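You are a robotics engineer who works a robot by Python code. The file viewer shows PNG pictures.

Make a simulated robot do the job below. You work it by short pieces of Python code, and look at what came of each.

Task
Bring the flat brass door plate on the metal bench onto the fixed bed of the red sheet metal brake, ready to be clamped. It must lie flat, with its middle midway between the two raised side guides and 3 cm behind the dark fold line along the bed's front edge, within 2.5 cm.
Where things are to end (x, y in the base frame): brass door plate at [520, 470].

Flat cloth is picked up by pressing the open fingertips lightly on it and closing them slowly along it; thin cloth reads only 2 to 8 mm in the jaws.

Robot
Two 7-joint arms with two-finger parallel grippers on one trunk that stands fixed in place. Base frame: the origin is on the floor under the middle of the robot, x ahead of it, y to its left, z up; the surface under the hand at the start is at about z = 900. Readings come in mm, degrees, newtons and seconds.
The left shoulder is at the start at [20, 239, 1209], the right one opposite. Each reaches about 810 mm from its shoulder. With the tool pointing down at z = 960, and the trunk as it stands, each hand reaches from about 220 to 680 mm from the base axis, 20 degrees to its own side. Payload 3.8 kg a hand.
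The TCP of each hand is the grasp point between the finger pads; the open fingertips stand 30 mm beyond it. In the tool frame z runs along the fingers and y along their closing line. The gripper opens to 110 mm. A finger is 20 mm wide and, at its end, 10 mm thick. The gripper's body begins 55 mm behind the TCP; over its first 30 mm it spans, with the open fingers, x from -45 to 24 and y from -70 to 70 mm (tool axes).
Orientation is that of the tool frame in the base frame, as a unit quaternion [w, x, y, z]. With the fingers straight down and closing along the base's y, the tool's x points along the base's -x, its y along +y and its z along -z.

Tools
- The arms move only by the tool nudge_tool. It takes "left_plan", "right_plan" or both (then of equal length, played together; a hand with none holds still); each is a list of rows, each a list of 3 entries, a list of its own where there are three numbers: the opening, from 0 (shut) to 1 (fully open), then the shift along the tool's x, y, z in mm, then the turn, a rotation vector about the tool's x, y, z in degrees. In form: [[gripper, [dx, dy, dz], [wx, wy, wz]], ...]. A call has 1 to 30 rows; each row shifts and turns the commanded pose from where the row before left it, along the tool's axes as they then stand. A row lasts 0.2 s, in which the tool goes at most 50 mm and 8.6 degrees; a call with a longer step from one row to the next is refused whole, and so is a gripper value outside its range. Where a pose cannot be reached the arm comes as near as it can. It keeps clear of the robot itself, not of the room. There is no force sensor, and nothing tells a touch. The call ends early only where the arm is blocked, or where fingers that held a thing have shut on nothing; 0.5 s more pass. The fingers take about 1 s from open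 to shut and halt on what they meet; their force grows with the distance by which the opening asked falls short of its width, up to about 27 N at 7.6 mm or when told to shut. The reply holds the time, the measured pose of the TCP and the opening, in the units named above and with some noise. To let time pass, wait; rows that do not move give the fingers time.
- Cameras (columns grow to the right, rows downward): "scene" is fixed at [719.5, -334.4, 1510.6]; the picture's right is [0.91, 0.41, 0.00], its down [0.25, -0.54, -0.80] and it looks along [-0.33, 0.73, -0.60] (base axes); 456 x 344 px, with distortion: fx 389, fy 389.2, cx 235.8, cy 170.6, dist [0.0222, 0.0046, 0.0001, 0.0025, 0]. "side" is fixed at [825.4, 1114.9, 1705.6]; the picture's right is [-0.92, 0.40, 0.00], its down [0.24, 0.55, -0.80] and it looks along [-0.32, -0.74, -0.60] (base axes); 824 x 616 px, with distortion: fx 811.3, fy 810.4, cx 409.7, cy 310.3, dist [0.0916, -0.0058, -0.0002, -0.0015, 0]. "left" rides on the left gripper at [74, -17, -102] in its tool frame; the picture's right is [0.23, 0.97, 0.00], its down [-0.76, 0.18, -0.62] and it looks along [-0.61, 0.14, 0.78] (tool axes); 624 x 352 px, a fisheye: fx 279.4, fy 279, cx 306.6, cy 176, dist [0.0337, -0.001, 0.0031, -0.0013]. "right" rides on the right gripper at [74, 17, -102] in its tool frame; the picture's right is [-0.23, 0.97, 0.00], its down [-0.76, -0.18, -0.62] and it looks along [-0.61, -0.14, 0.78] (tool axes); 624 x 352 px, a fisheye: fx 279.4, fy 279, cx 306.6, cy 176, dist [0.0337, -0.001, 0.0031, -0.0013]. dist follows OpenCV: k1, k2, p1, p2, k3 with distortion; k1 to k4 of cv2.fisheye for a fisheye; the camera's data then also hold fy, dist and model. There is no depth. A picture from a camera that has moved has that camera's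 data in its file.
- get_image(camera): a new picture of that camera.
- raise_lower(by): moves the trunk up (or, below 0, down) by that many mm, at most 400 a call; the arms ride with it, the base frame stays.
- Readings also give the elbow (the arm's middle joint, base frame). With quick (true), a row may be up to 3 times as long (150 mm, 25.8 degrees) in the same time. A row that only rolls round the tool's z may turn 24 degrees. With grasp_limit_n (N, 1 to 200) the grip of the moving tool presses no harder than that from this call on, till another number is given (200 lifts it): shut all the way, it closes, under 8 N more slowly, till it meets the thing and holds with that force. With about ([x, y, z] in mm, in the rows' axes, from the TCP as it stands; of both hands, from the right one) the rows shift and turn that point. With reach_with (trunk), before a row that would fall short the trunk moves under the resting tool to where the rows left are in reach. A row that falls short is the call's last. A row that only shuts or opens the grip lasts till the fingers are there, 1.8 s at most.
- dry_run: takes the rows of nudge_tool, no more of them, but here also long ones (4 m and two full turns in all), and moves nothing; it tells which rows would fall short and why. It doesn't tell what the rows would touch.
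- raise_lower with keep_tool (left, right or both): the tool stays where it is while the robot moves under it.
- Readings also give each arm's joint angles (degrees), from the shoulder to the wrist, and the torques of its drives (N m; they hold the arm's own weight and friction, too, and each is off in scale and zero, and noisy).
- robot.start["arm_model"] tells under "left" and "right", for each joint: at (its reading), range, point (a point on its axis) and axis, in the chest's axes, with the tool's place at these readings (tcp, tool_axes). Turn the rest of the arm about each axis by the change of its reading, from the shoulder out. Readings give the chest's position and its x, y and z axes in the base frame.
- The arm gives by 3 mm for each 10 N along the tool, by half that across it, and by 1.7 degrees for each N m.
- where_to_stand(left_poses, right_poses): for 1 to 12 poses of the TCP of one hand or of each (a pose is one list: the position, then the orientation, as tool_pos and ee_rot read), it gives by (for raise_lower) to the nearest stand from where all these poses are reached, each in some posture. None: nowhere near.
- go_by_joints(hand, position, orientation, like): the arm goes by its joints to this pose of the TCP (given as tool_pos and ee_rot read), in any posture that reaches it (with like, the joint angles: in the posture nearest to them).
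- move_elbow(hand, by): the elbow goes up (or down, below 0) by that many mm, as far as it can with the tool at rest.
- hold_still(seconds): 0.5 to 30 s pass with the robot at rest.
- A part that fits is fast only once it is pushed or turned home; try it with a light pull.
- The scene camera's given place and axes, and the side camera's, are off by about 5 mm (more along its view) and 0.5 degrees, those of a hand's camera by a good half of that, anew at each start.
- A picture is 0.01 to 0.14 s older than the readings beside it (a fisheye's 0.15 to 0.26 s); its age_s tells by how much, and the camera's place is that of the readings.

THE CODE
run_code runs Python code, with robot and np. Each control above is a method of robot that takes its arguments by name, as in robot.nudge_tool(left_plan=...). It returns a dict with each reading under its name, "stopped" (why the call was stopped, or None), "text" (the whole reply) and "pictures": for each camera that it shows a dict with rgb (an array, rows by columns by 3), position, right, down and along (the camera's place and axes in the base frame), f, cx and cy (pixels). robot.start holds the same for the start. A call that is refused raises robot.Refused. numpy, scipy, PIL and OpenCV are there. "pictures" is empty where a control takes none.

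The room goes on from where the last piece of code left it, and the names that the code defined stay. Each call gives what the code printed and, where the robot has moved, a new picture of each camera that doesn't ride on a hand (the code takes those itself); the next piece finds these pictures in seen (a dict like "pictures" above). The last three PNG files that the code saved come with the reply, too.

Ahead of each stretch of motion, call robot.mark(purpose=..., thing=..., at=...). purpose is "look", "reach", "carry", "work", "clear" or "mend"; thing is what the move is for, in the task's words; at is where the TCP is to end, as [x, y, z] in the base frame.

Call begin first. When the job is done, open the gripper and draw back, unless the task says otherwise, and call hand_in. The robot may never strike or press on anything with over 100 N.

Request:
begin()

```text
The code runs in /workdir/runs/start0.
time_s: 0.0
left_tool_pos: [336.4, 413.0, 1237.6]
left_ee_rot: [0.0, -0.001, 1.0, 0.001]
left_width: 109.9
left_joint angles: [-3.5, 119.9, 21.4, 105.9, 123.6, -96.5, 24.6]
left_joint torques: [6.39, 10.74, 5.88, -3.43, -0.05, 0.04, 0.07]
left_elbow: [56.6, 511.6, 1378.3]
right_tool_pos: [422.1, -4.7, 1184.3]
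right_ee_rot: [0.0, 0.0, 1.0, -0.001]
right_width: 110.0
right_joint angles: [97.7, 10.4, -70.4, 86.3, -83.3, 111.3, -101.5]
right_joint torques: [16.1, 0.04, 4.23, -0.72, 0.0, -0.02, 0.09]
right_elbow: [337.7, -268.8, 1263.2]
trunk travel left (down, up): [-306.0, 264.0]
chest position: [0.8, -0.5, 1209.2]
chest axes: [[1.0, 0.0, 0.0], [0.0, 1.0, 0.0], [0.0, 0.0, 1.0]]
at 0 s; pictures: scene, side
```

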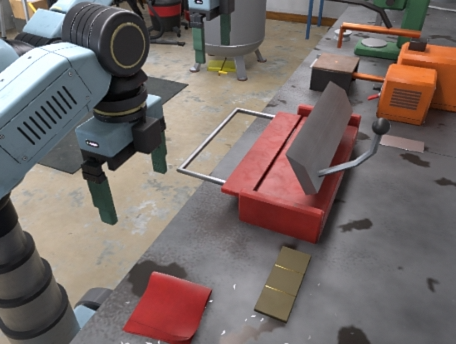

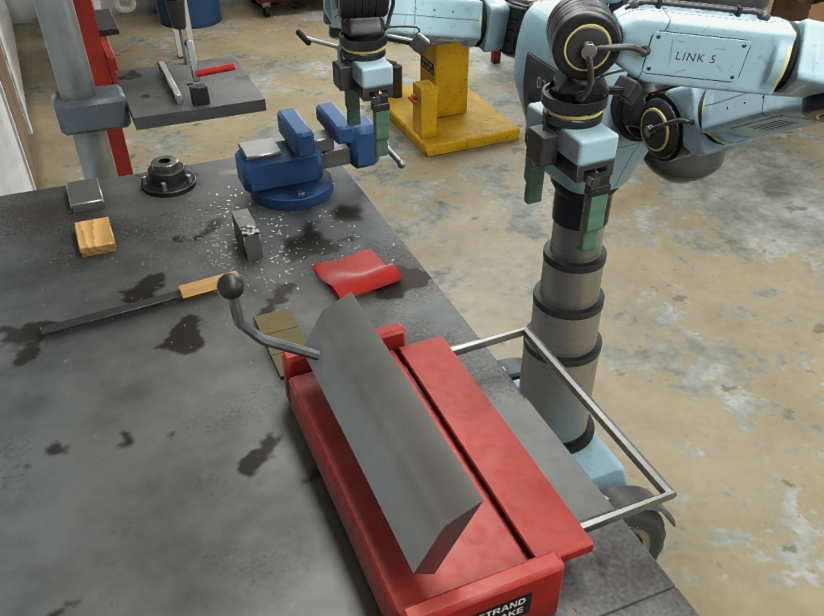

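```python
from PIL import Image
import cv2
print(robot.start.keys())
P={}
for c in ['scene','side','left','right']:
    r=robot.get_image(camera=c)
    P[c]=r['pictures'][c]
    print(c,{k:v for k,v in P[c].items() if k!='rgb'})
def save(p,name,s=2,box=None):
    im=Image.fromarray(np.asarray(p['rgb']).astype(np.uint8))
    if box: im=im.crop(box)
    im=im.resize((int(im.width*s),int(im.height*s)),Image.BICUBIC); im.save(name)
save(P['scene'],'scene.png',3)
save(P['left'],'left.png',2)
save(P['right'],'right.png',2)
print(robot.start['arm_model'])
```

```text
dict_keys(['stopped', 'text', 'time_s', 'left_tool_pos', 'left_ee_rot', 'left_width', 'left_joint angles', 'left_joint torques', 'left_elbow', 'right_tool_pos', 'right_ee_rot', 'right_width', 'right_joint angles', 'right_joint torques', 'right_elbow', 'trunk travel left (down, up)', 'chest position', 'chest axes', 'pictures', 'arm_model'])
scene {'position': array([ 719.5, -334.4, 1510.6]), 'right': array([0.9109, 0.4127, 0.    ]), 'down': array([ 0.2464, -0.5437, -0.8023]), 'along': array([-0.3311,  0.7308, -0.5969]), 'f': 389.0, 'cx': 235.8, 'cy': 170.6, 'fy': 389.2, 'dist': array([0.0222, 0.0046, 0.0001, 0.0025, 0.    ]), 'model': 'radial', 'age_s': 0.099}
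side {'position': array([ 825.4, 1114.9, 1705.6]), 'right': array([-0.9186,  0.3951,  0.    ]), 'down': array([ 0.2361,  0.5489, -0.8019]), 'along': array([-0.3168, -0.7366, -0.5975]), 'f': 811.3, 'cx': 409.7, 'cy': 310.3, 'fy': 810.4, 'dist': array([ 0.0916, -0.0058, -0.0002, -0.0015,  0.    ]), 'model': 'radial', 'age_s': 0.089}
left {'position': array([ 262.2,  396.4, 1340.7]), 'right': array([-0.2283,  0.9736, -0.0021]), 'down': array([0.7616, 0.18  , 0.6226]), 'along': array([ 0.6066,  0.1407, -0.7825]), 'f': 279.4, 'cx': 306.6, 'cy': 176.0, 'fy': 279.0, 'dist': array([ 0.0337, -0.001 ,  0.0031, -0.0013]), 'model': 'fisheye', 'age_s': 0.191}
right {'position': array([ 347.3,   10.7, 1288. ]), 'right': array([ 0.2267,  0.974 , -0.0014]), 'down': array([ 0.762 , -0.1765,  0.6231]), 'along': array([ 0.6066, -0.1423, -0.7822]), 'f': 279.4, 'cx': 306.6, 'cy': 176.0, 'fy': 279.0, 'dist': array([ 0.0337, -0.001 ,  0.0031, -0.0013]), 'model': 'fisheye', 'age_s': 0.233}
{'left': {'at': [-3.45, 119.92, 21.43, 105.93, 123.6, -96.49, 24.61], 'range': [[-66.0, 170.0], [-23.0, 147.0], [-147.0, 147.0], [2.0, 144.0], [-164.0, 164.0], [-115.0, 115.0], [-172.0, 172.0]], 'point': [[20.0, 169.8, 0.0], [20.0, 238.8, 0.0], [22.9, 322.6, 48.2], [57.7, 512.9, 168.2], [152.3, 496.7, 195.3], [335.2, 413.1, 218.2], [335.2, 413.1, 163.2]], 'axis': [[0.0, -1.0, 0.0], [0.9982, 0.0, -0.0603], [-0.0301, -0.8668, -0.4978], [0.316, 0.4643, -0.8274], [-0.9036, 0.4131, -0.1133], [-0.4158, -0.9095, -0.0003], [-0.0003, -0.0001, 1.0]], 'slides': [False, False, False, False, False, False, False], 'tcp': [335.3, 413.1, 28.2], 'tool_axes': [[-1.0, -0.0008, -0.0003], [-0.0008, 1.0, 0.0001], [0.0003, 0.0001, -1.0]]}, 'right': {'at': [97.73, 10.43, -70.36, 86.34, -83.26, 111.32, -101.51], 'range': [[-66.0, 170.0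], [-23.0, 147.0], [-147.0, 147.0], [2.0, 144.0], [-164.0, 164.0], [-115.0, 115.0], [-172.0, 172.0]], 'point': [[20.0, -169.8, 0.0], [20.0, -238.8, 0.0], [114.3, -256.3, 12.8], [337.9, -269.8, 53.2], [384.1, -190.0, 91.0], [421.7, -5.2, 164.6], [421.7, -5.2, 109.6]], 'axis': [[0.0, -1.0, 0.0], [0.1345, 0.0, -0.9909], [0.9745, -0.181, 0.1323], [-0.187, -0.3306, 0.9251], [0.1858, 0.9128, 0.3637], [-0.9799, 0.1994, 0.0], [0.0, 0.0001, -1.0]], 'slides': [False, False, False, False, False, False, False], 'tcp': [421.7, -5.2, -25.4], 'tool_axes': [[-1.0, -0.0001, 0.0], [-0.0001, 1.0, 0.0001], [0.0, 0.0001, -1.0]]}}
at 0 s; pictures: scene.png, left.png, right.png
```

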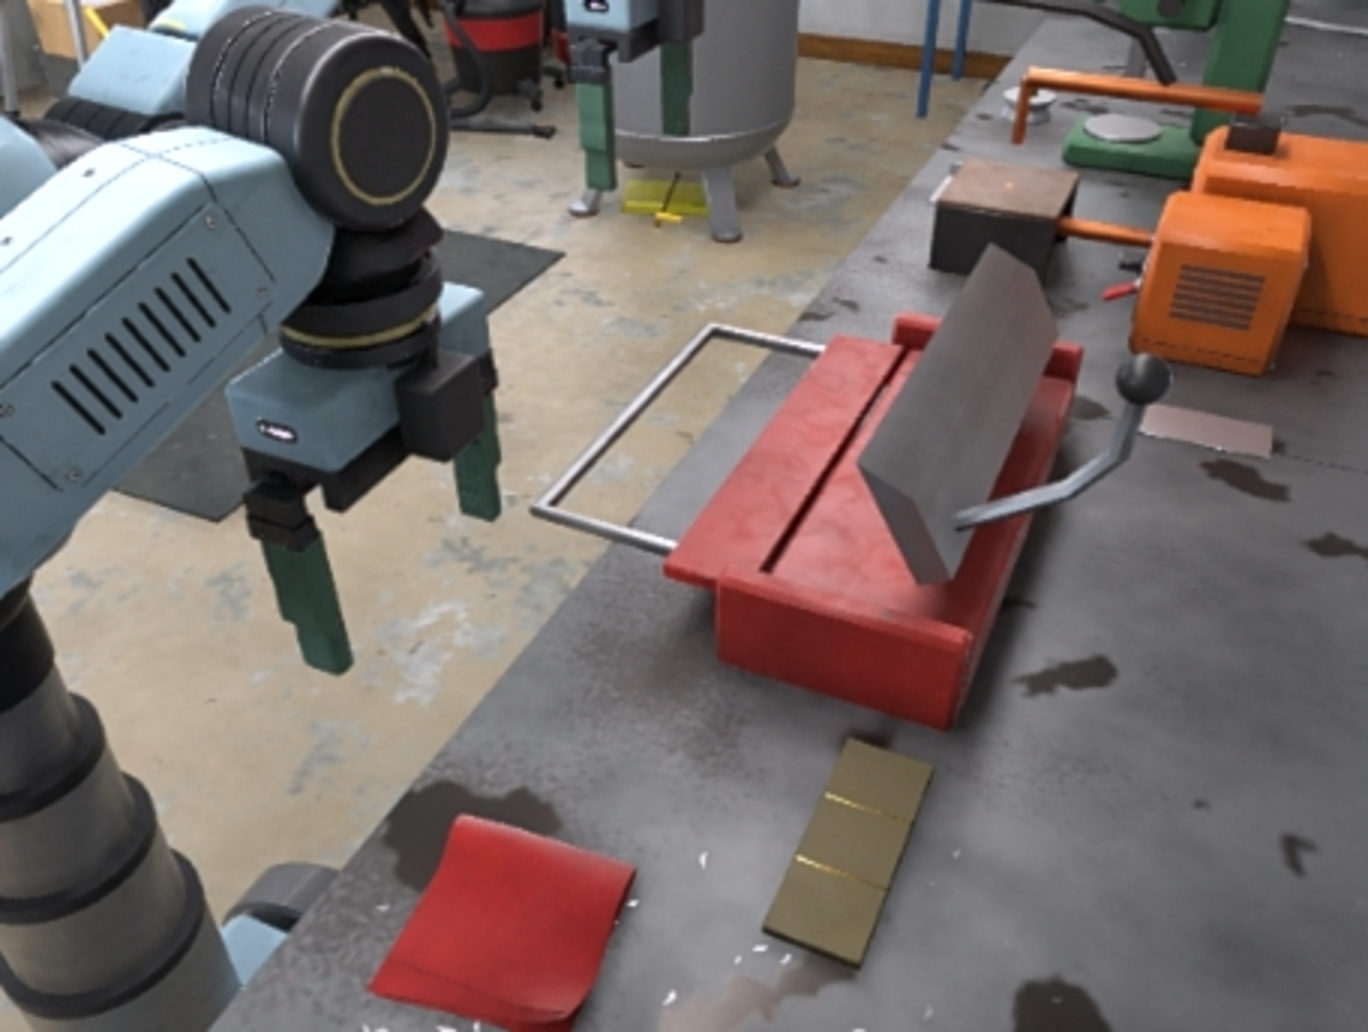

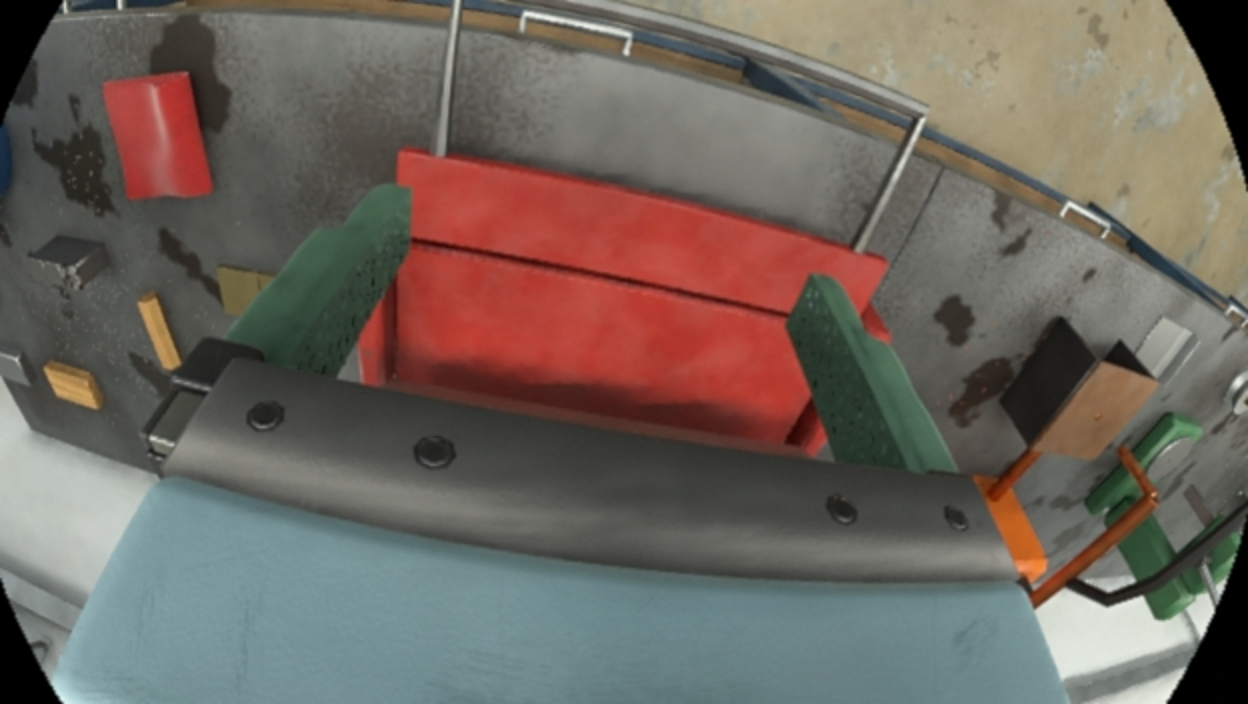

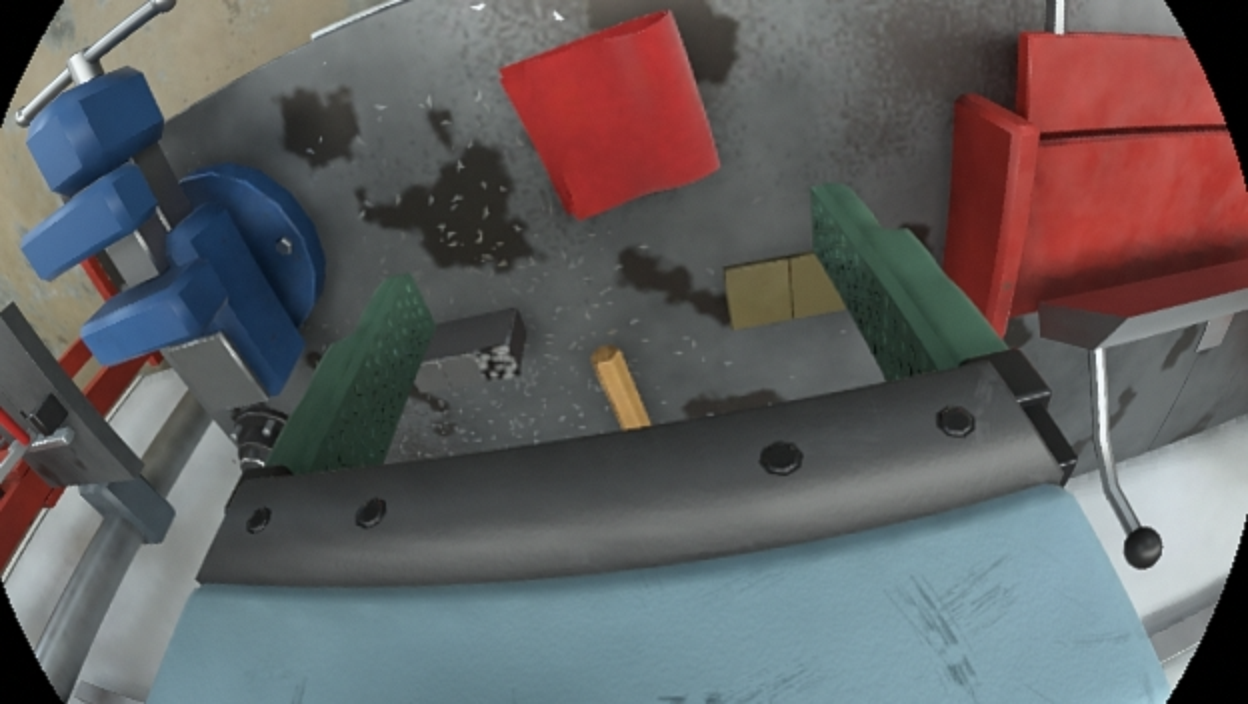

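```python
def ray(p,u,v):
    K=np.array([[p['f'],0,p['cx']],[0,p['fy'],p['cy']],[0,0,1]],float)
    pt=np.array([[[u,v]]],float)
    if p['model']=='fisheye': n=cv2.fisheye.undistortPoints(pt,K,np.array(p['dist'],float))
    else: n=cv2.undistortPoints(pt,K,np.array(p['dist'],float))
    x,y=n.ravel()
    d=x*np.array(p['right'])+y*np.array(p['down'])+np.array(p['along'])
    return np.array(p['position'],float),d/np.linalg.norm(d)
def onz(p,u,v,z):
    o,d=ray(p,u,v); return o+d*(z-o[2])/d[2]
def proj(p,X):
    X=np.atleast_2d(np.array(X,float))
    R=np.array([p['right'],p['down'],p['along']],float)
    Xc=(X-np.array(p['position']))@R.T
    K=np.array([[p['f'],0,p['cx']],[0,p['fy'],p['cy']],[0,0,1]],float)
    if p['model']=='fisheye': uv,_=cv2.fisheye.projectPoints(Xc.reshape(-1,1,3),np.zeros(3),np.zeros(3),K,np.array(p['dist'],float))
    else: uv,_=cv2.projectPoints(Xc,np.zeros(3),np.zeros(3),K,np.array(p['dist'],float))
    return uv.reshape(-1,2)
def tri(*obs):
    A=np.zeros((3,3));b=np.zeros(3);rs=[]
    for p,u,v in obs:
        o,d=ray(p,u,v);M=np.eye(3)-np.outer(d,d);A+=M;b+=M@o;rs.append((o,M))
    X=np.linalg.solve(A,b)
    return X.round(1),[round(float(np.linalg.norm(M@(X-o))),1) for o,M in rs]
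from PIL import ImageDraw
def crop(p,name,box,s,step=10,pts=None,gain=1):
    a=np.clip(np.asarray(p['rgb']).astype(float)*gain,0,255).astype(np.uint8)
    im=Image.fromarray(a).crop(box)
    im=im.resize((im.width*s,im.height*s),Image.BICUBIC)
    d=ImageDraw.Draw(im)
    for u in range((box[0]//step+1)*step,box[2],step):
        x=(u-box[0]+.5)*s; d.line([x,0,x,8],fill='yellow'); d.text((x+2,8),str(u),fill='yellow')
    for v in range((box[1]//step+1)*step,box[3],step):
        y=(v-box[1]+.5)*s; d.line([0,y,8,y],fill='yellow'); d.text((10,y-5),str(v),fill='yellow')
    if pts is not None:
        for u,v in pts:
            x=(u-box[0]+.5)*s;y=(v-box[1]+.5)*s
            d.ellipse([x-2,y-2,x+2,y+2],outline='cyan')
    im.save(name)
crop(P['scene'],'a.png',(235,230,335,335),10)
crop(P['scene'],'b.png',(170,70,400,255),6)
crop(P['side'],'c.png',(205,260,445,420),6)
```

```text
at 0 s; pictures: a.png, b.png, c.png
```

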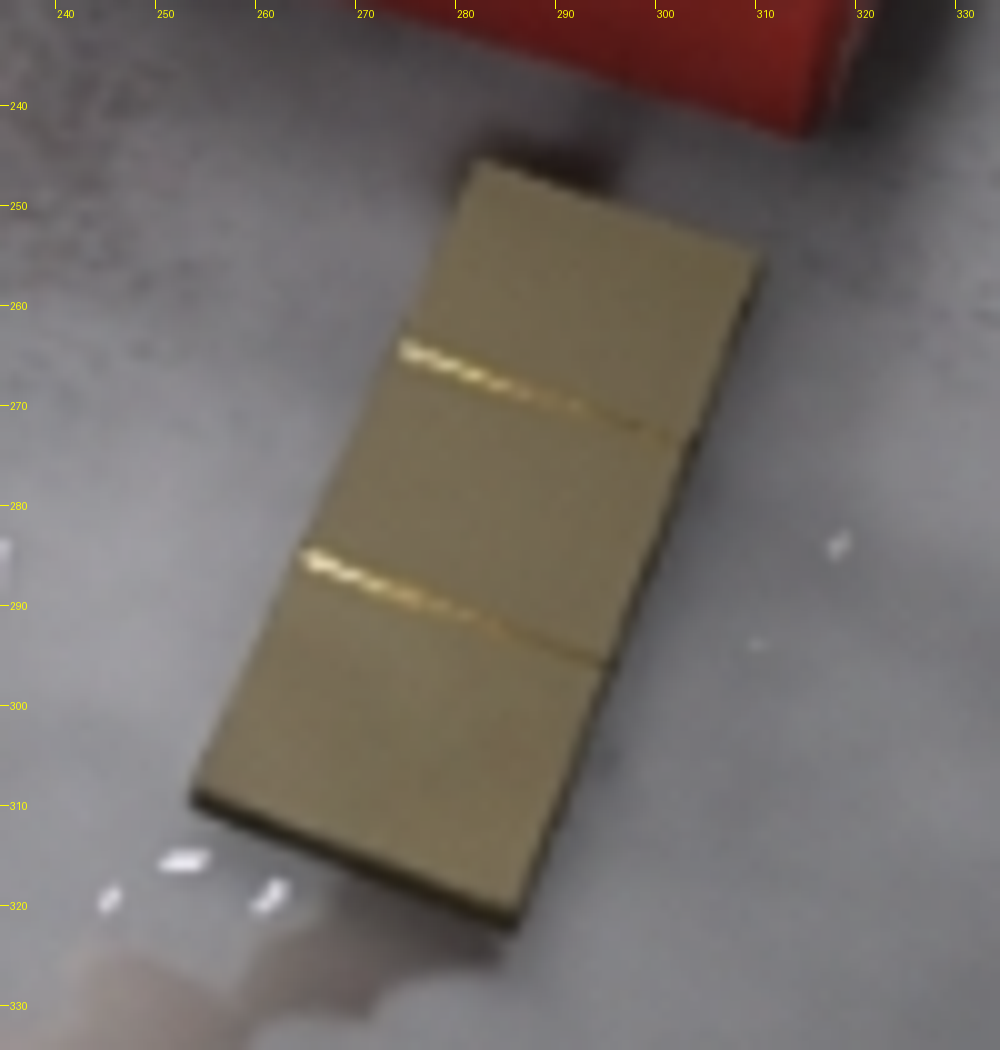

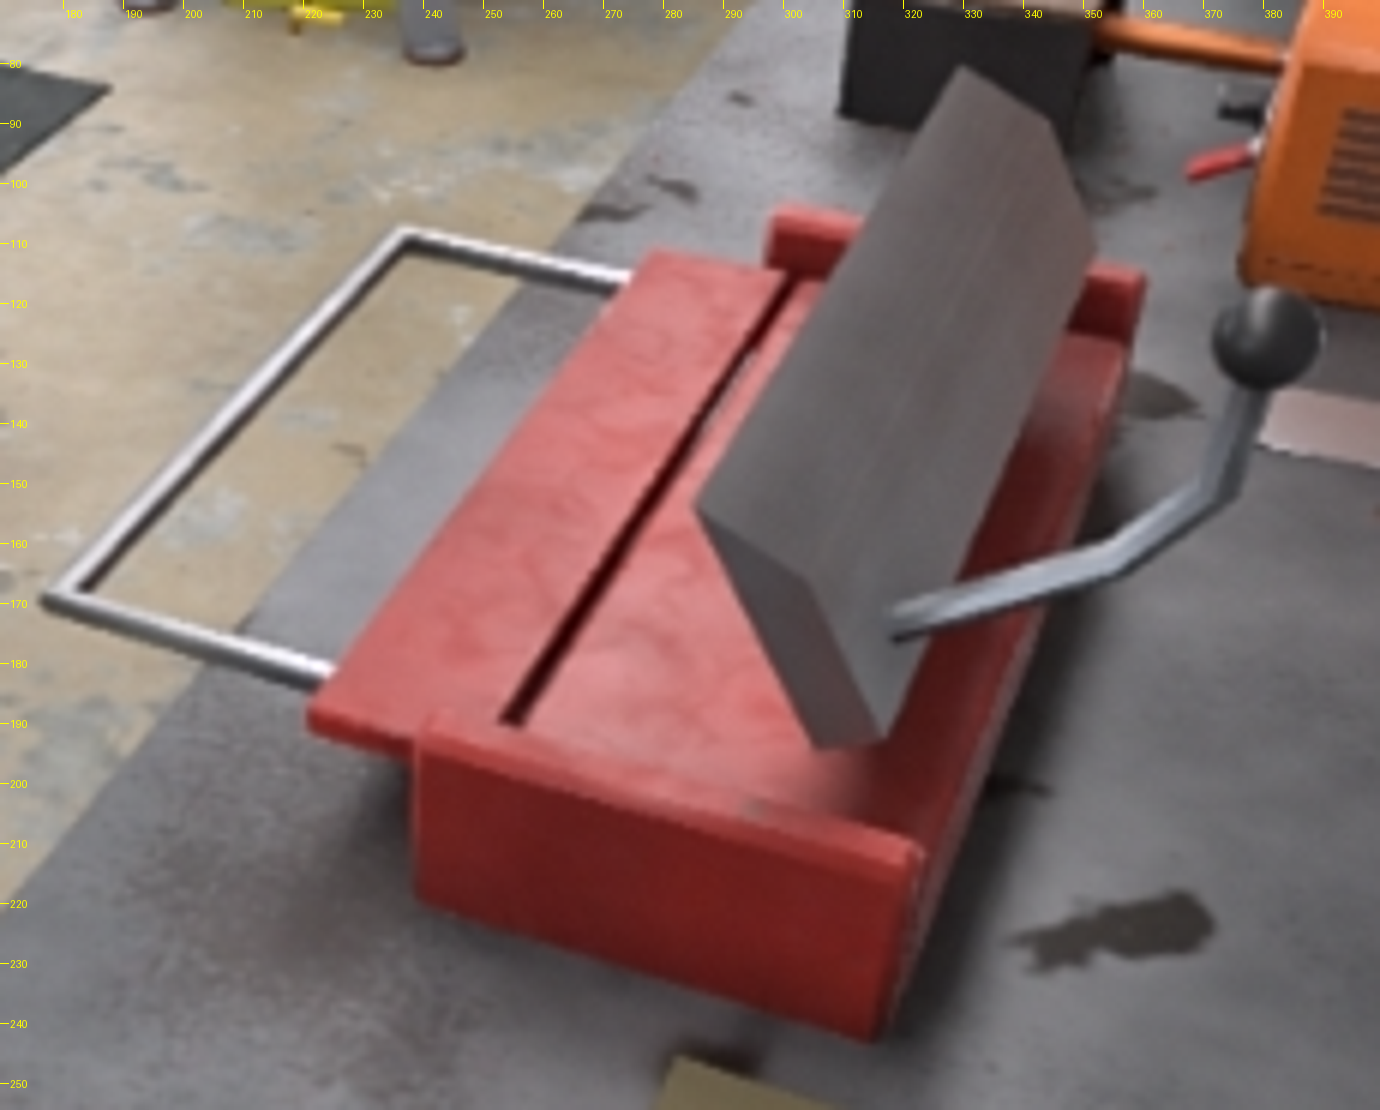

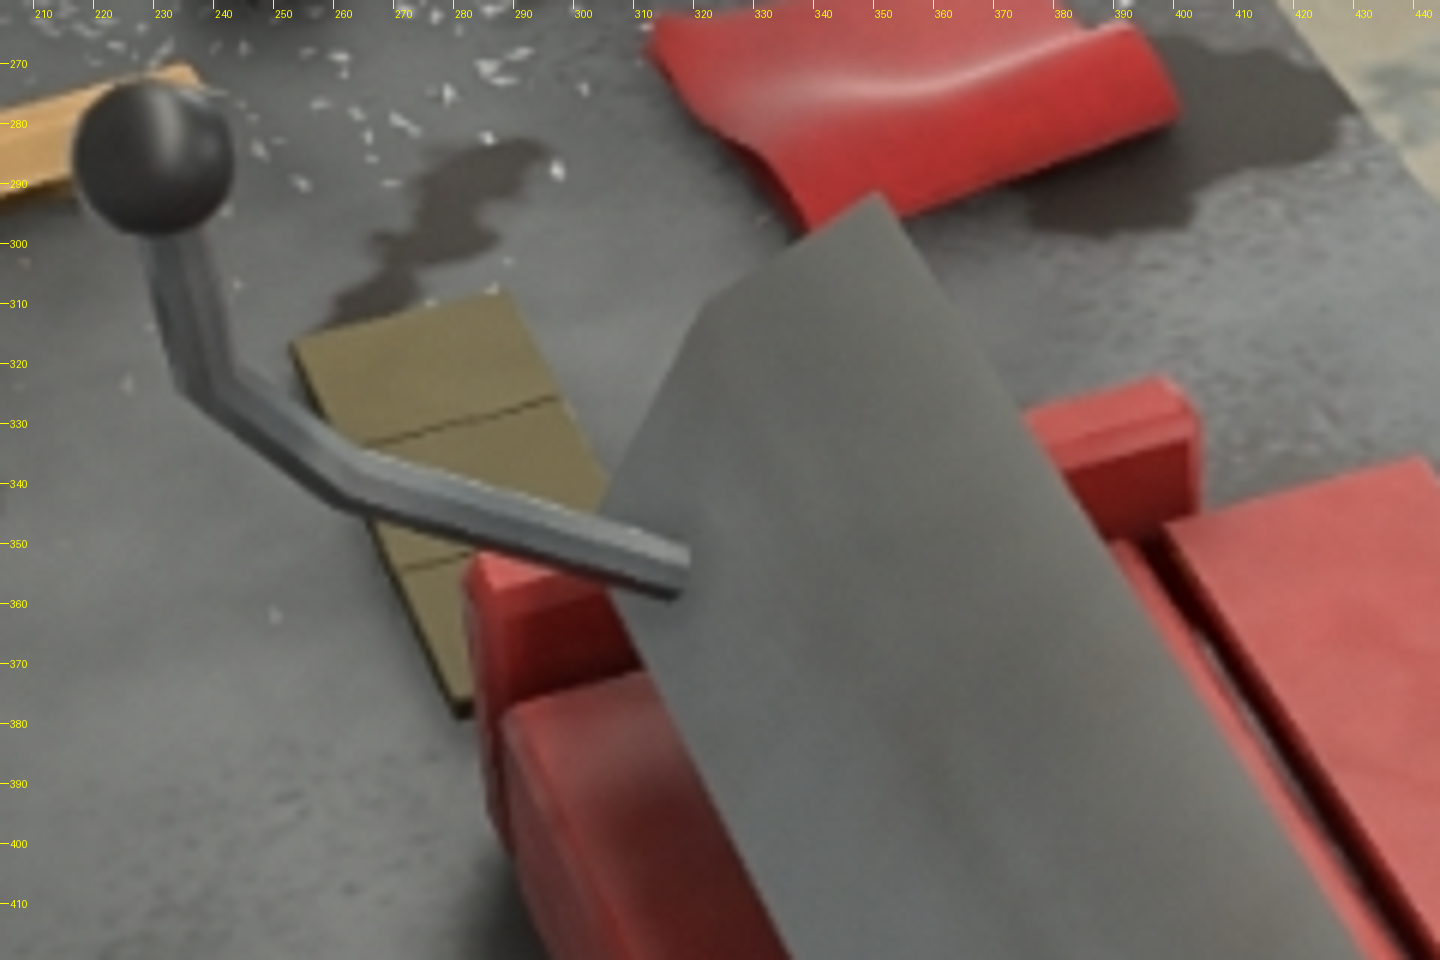

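```python
crop(P['side'],'a.png',(370,430,690,616),5)
crop(P['right'],'b.png',(340,0,624,200),5)
crop(P['left'],'c.png',(90,50,470,245),4)
```

```text
at 0 s; pictures: a.png, b.png, c.png
```

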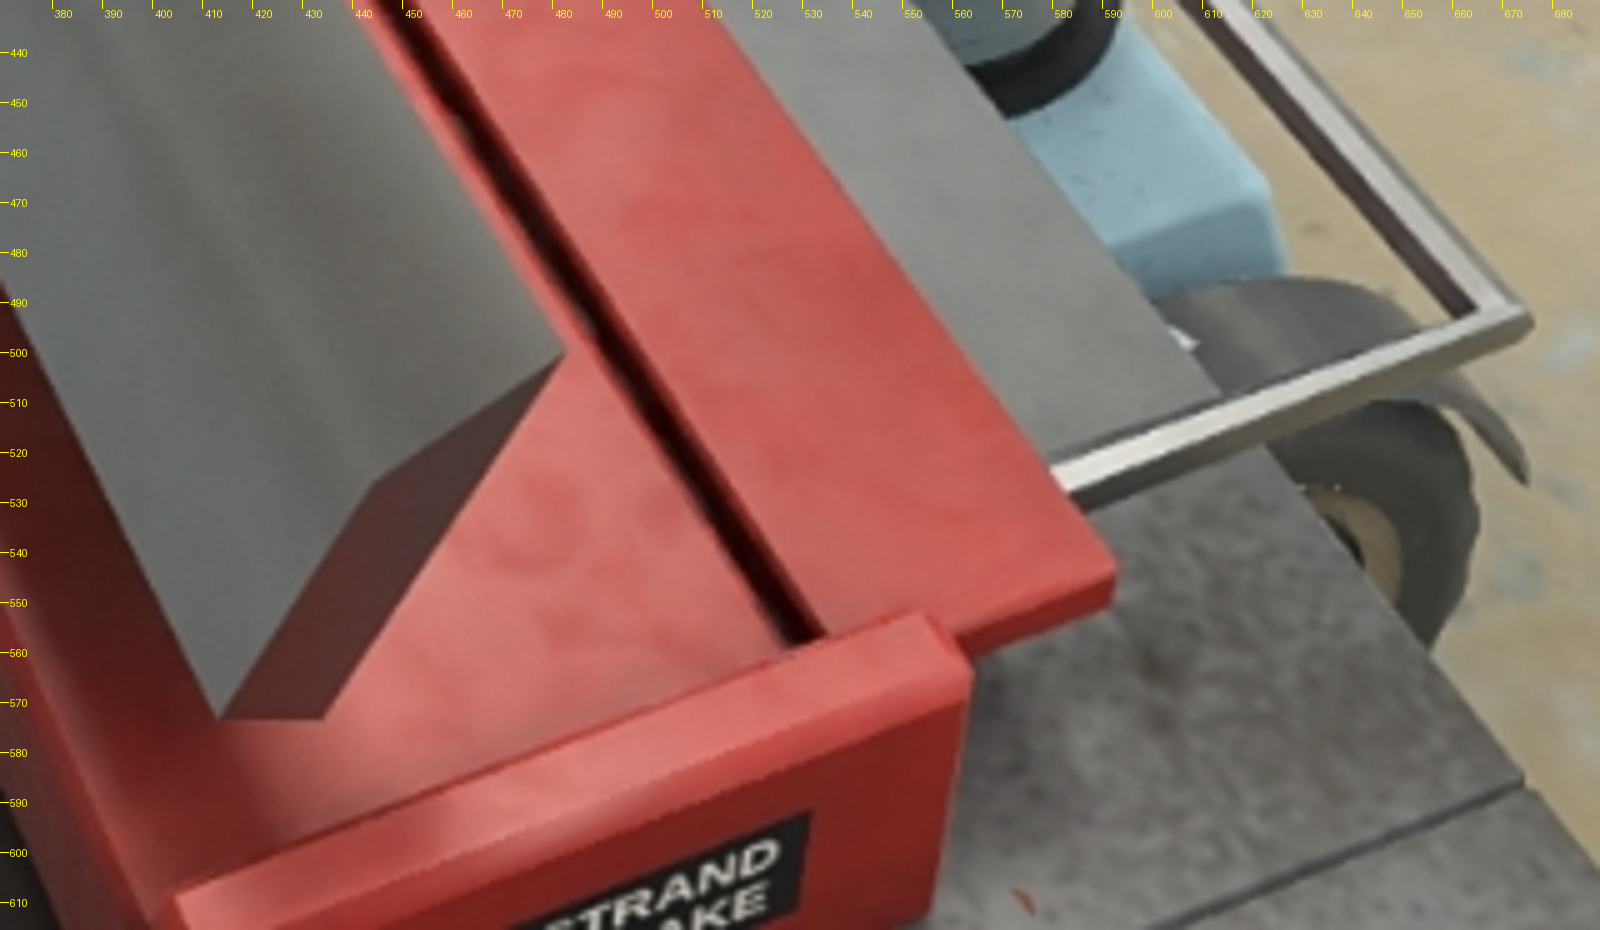

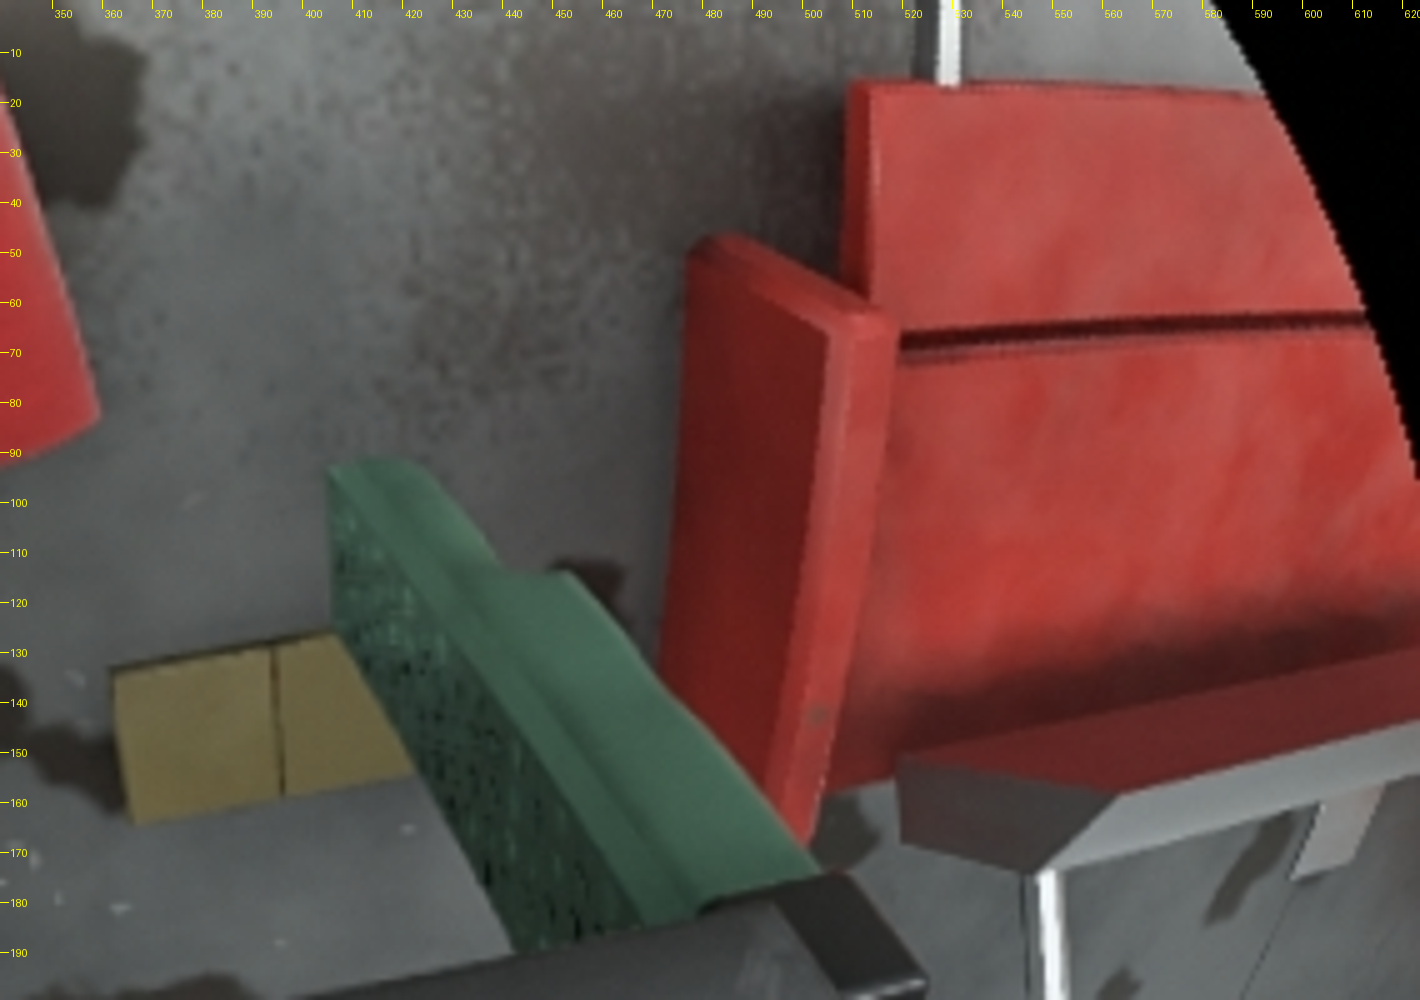

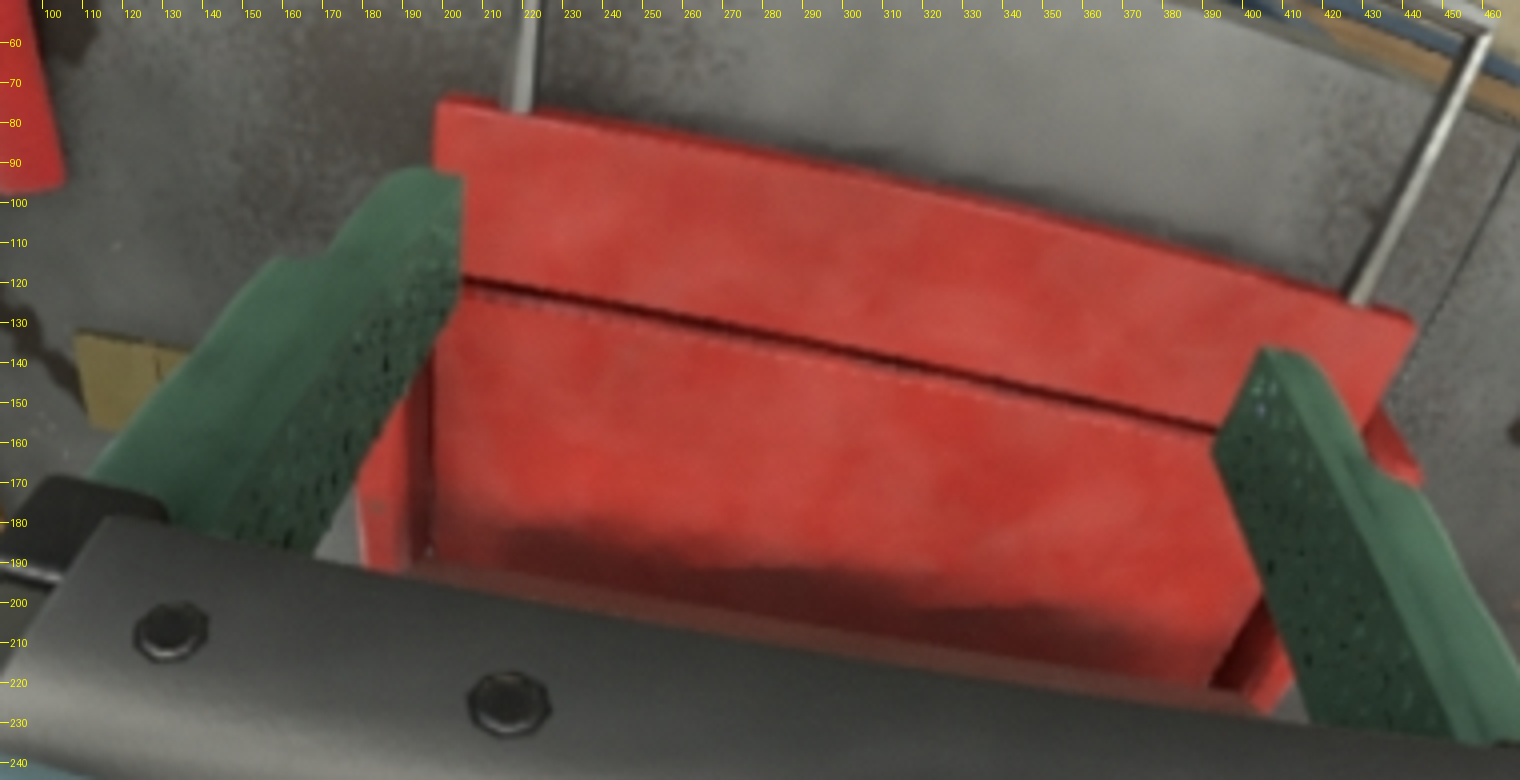

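```python
S,D,L,Rr=P['scene'],P['side'],P['left'],P['right']
obs={
'pl00':[(S,253.7,308.2),(D,289.0,307.8),(Rr,361.7,134.3),(L,108.3,133.3)],
'pl10':[(S,286.5,320.7),(D,253.7,316.7),(Rr,366.1,164.7),(L,112.5,156.3)],
'pl11':[(S,310.7,254.7),(D,280.7,376.7)],
'leaf0':[(S,220.8,187.5),(D,441.2,335.7),(Rr,514.5,17.5),(L,199,75.8)],
'leaf1':[(S,278.2,111.2),(D,592.9,542.9),(L,443.5,131.5)],
'tip0':[(S,285.5,153.8),(D,350.7,291.3),(Rr,563.1,158.5)],
'tip1':[(S,330,80.5),(D,482.7,499.9)],
'cb0':[(S,305.3,194.2),(Rr,518.9,150.9)],
'ct0':[(S,317,193),(Rr,519.9,167.9)],
'ct1':[(S,352.5,110.5),(D,413.3,573.3)],
'cm0':[(S,303.3,165.5),(D,322.5,308.8),(Rr,546,174.3)],
'cm1':[(S,344.3,89.5),(D,444,526)],
'ball':[(S,380.7,125.8),(D,230,285.7),(Rr,571,273.5)],
'h1':[(S,236.5,108.5),(D,671,492),(L,459,58.5)],
}
for k,o in obs.items(): print(k,tri(*o))
for z in (900,905):
  print([onz(S,*p,z).round(1) for p in [(253.7,308.2),(286.5,320.7),(310.7,254.7),(282,245.2)]])
```

```text
pl00 (array([581.6,  47.2, 907.3]), [1.3, 1.3, 2.1, 2.1])
pl10 (array([641.3,  47.6, 908. ]), [1.2, 0.5, 1.5, 0.9])
pl11 (array([640.6, 207.3, 908.2]), [1.9, 1.9])
leaf0 (array([410.8, 269.3, 958.5]), [1.8, 0.6, 1.0, 1.9])
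leaf1 (array([410.3, 666. , 957.5]), [4.8, 2.7, 3.3])
tip0 (array([ 549.4,  277.4, 1083.2]), [1.3, 1.0, 0.5])
tip1 (array([ 547.8,  657.7, 1081.7]), [3.4, 3.4])
cb0 (array([597.4, 277. , 998.1]), [0.7, 0.7])
ct0 (array([ 620.4,  276.8, 1010. ]), [0.2, 0.2])
ct1 (array([ 620.9,  658.9, 1007.8]), [4.4, 4.4])
cm0 (array([ 588.2,  276.7, 1065.8]), [2.7, 2.4, 1.0])
cm1 (array([ 588.9,  658.2, 1063.5]), [3.8, 3.8])
ball (array([ 707. ,  317.5, 1161.4]), [2.9, 3.0, 0.8])
h1 (array([286.5, 637.1, 953.7]), [4.6, 3.4, 6.3])
[array([578.7,  52.9, 900. ]), array([639.4,  53.9, 900. ]), array([637.5, 215.2, 900. ]), array([576.2, 215.4, 900. ])]
[array([579.9,  49.8, 905. ]), array([640.1,  50.7, 905. ]), array([638.2, 210.7, 905. ]), array([577.4, 210.9, 905. ])]
at 0 s; pictures: none, as the robot has not moved
```

```python
from scipy.spatial.transform import Rotation as Rot
def RM(q): return Rot.from_quat([q[1],q[2],q[3],q[0]]).as_matrix()
def Q(R):
    q=Rot.from_matrix(R).as_quat(); return [float(q[3]),float(q[0]),float(q[1]),float(q[2])]
st=robot.start
def toolpts(h,pts,st=st):
    return np.array(st[h+'_tool_pos'])+np.array(pts,float)@RM(st[h+'_ee_rot']).T
box=[[x,y,z] for x in(-45,24) for y in (-70,70) for z in (-55,-85)]
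tips=[[x,y,30] for x in (-10,10) for y in (-55,55)]
pl=toolpts('left',box+tips+[[74,-17,-102]]); pr=toolpts('right',box+tips+[[74,17,-102]])
crop(D,'a.png',(490,0,690,270),5,pts=proj(D,pl))
crop(D,'b.png',(300,0,450,170),7,pts=proj(D,pr))
crop(S,'c.png',(20,0,250,240),5,pts=np.vstack([proj(S,pr),proj(S,pl)]))
```

```text
at 0 s; pictures: a.png, b.png, c.png
```

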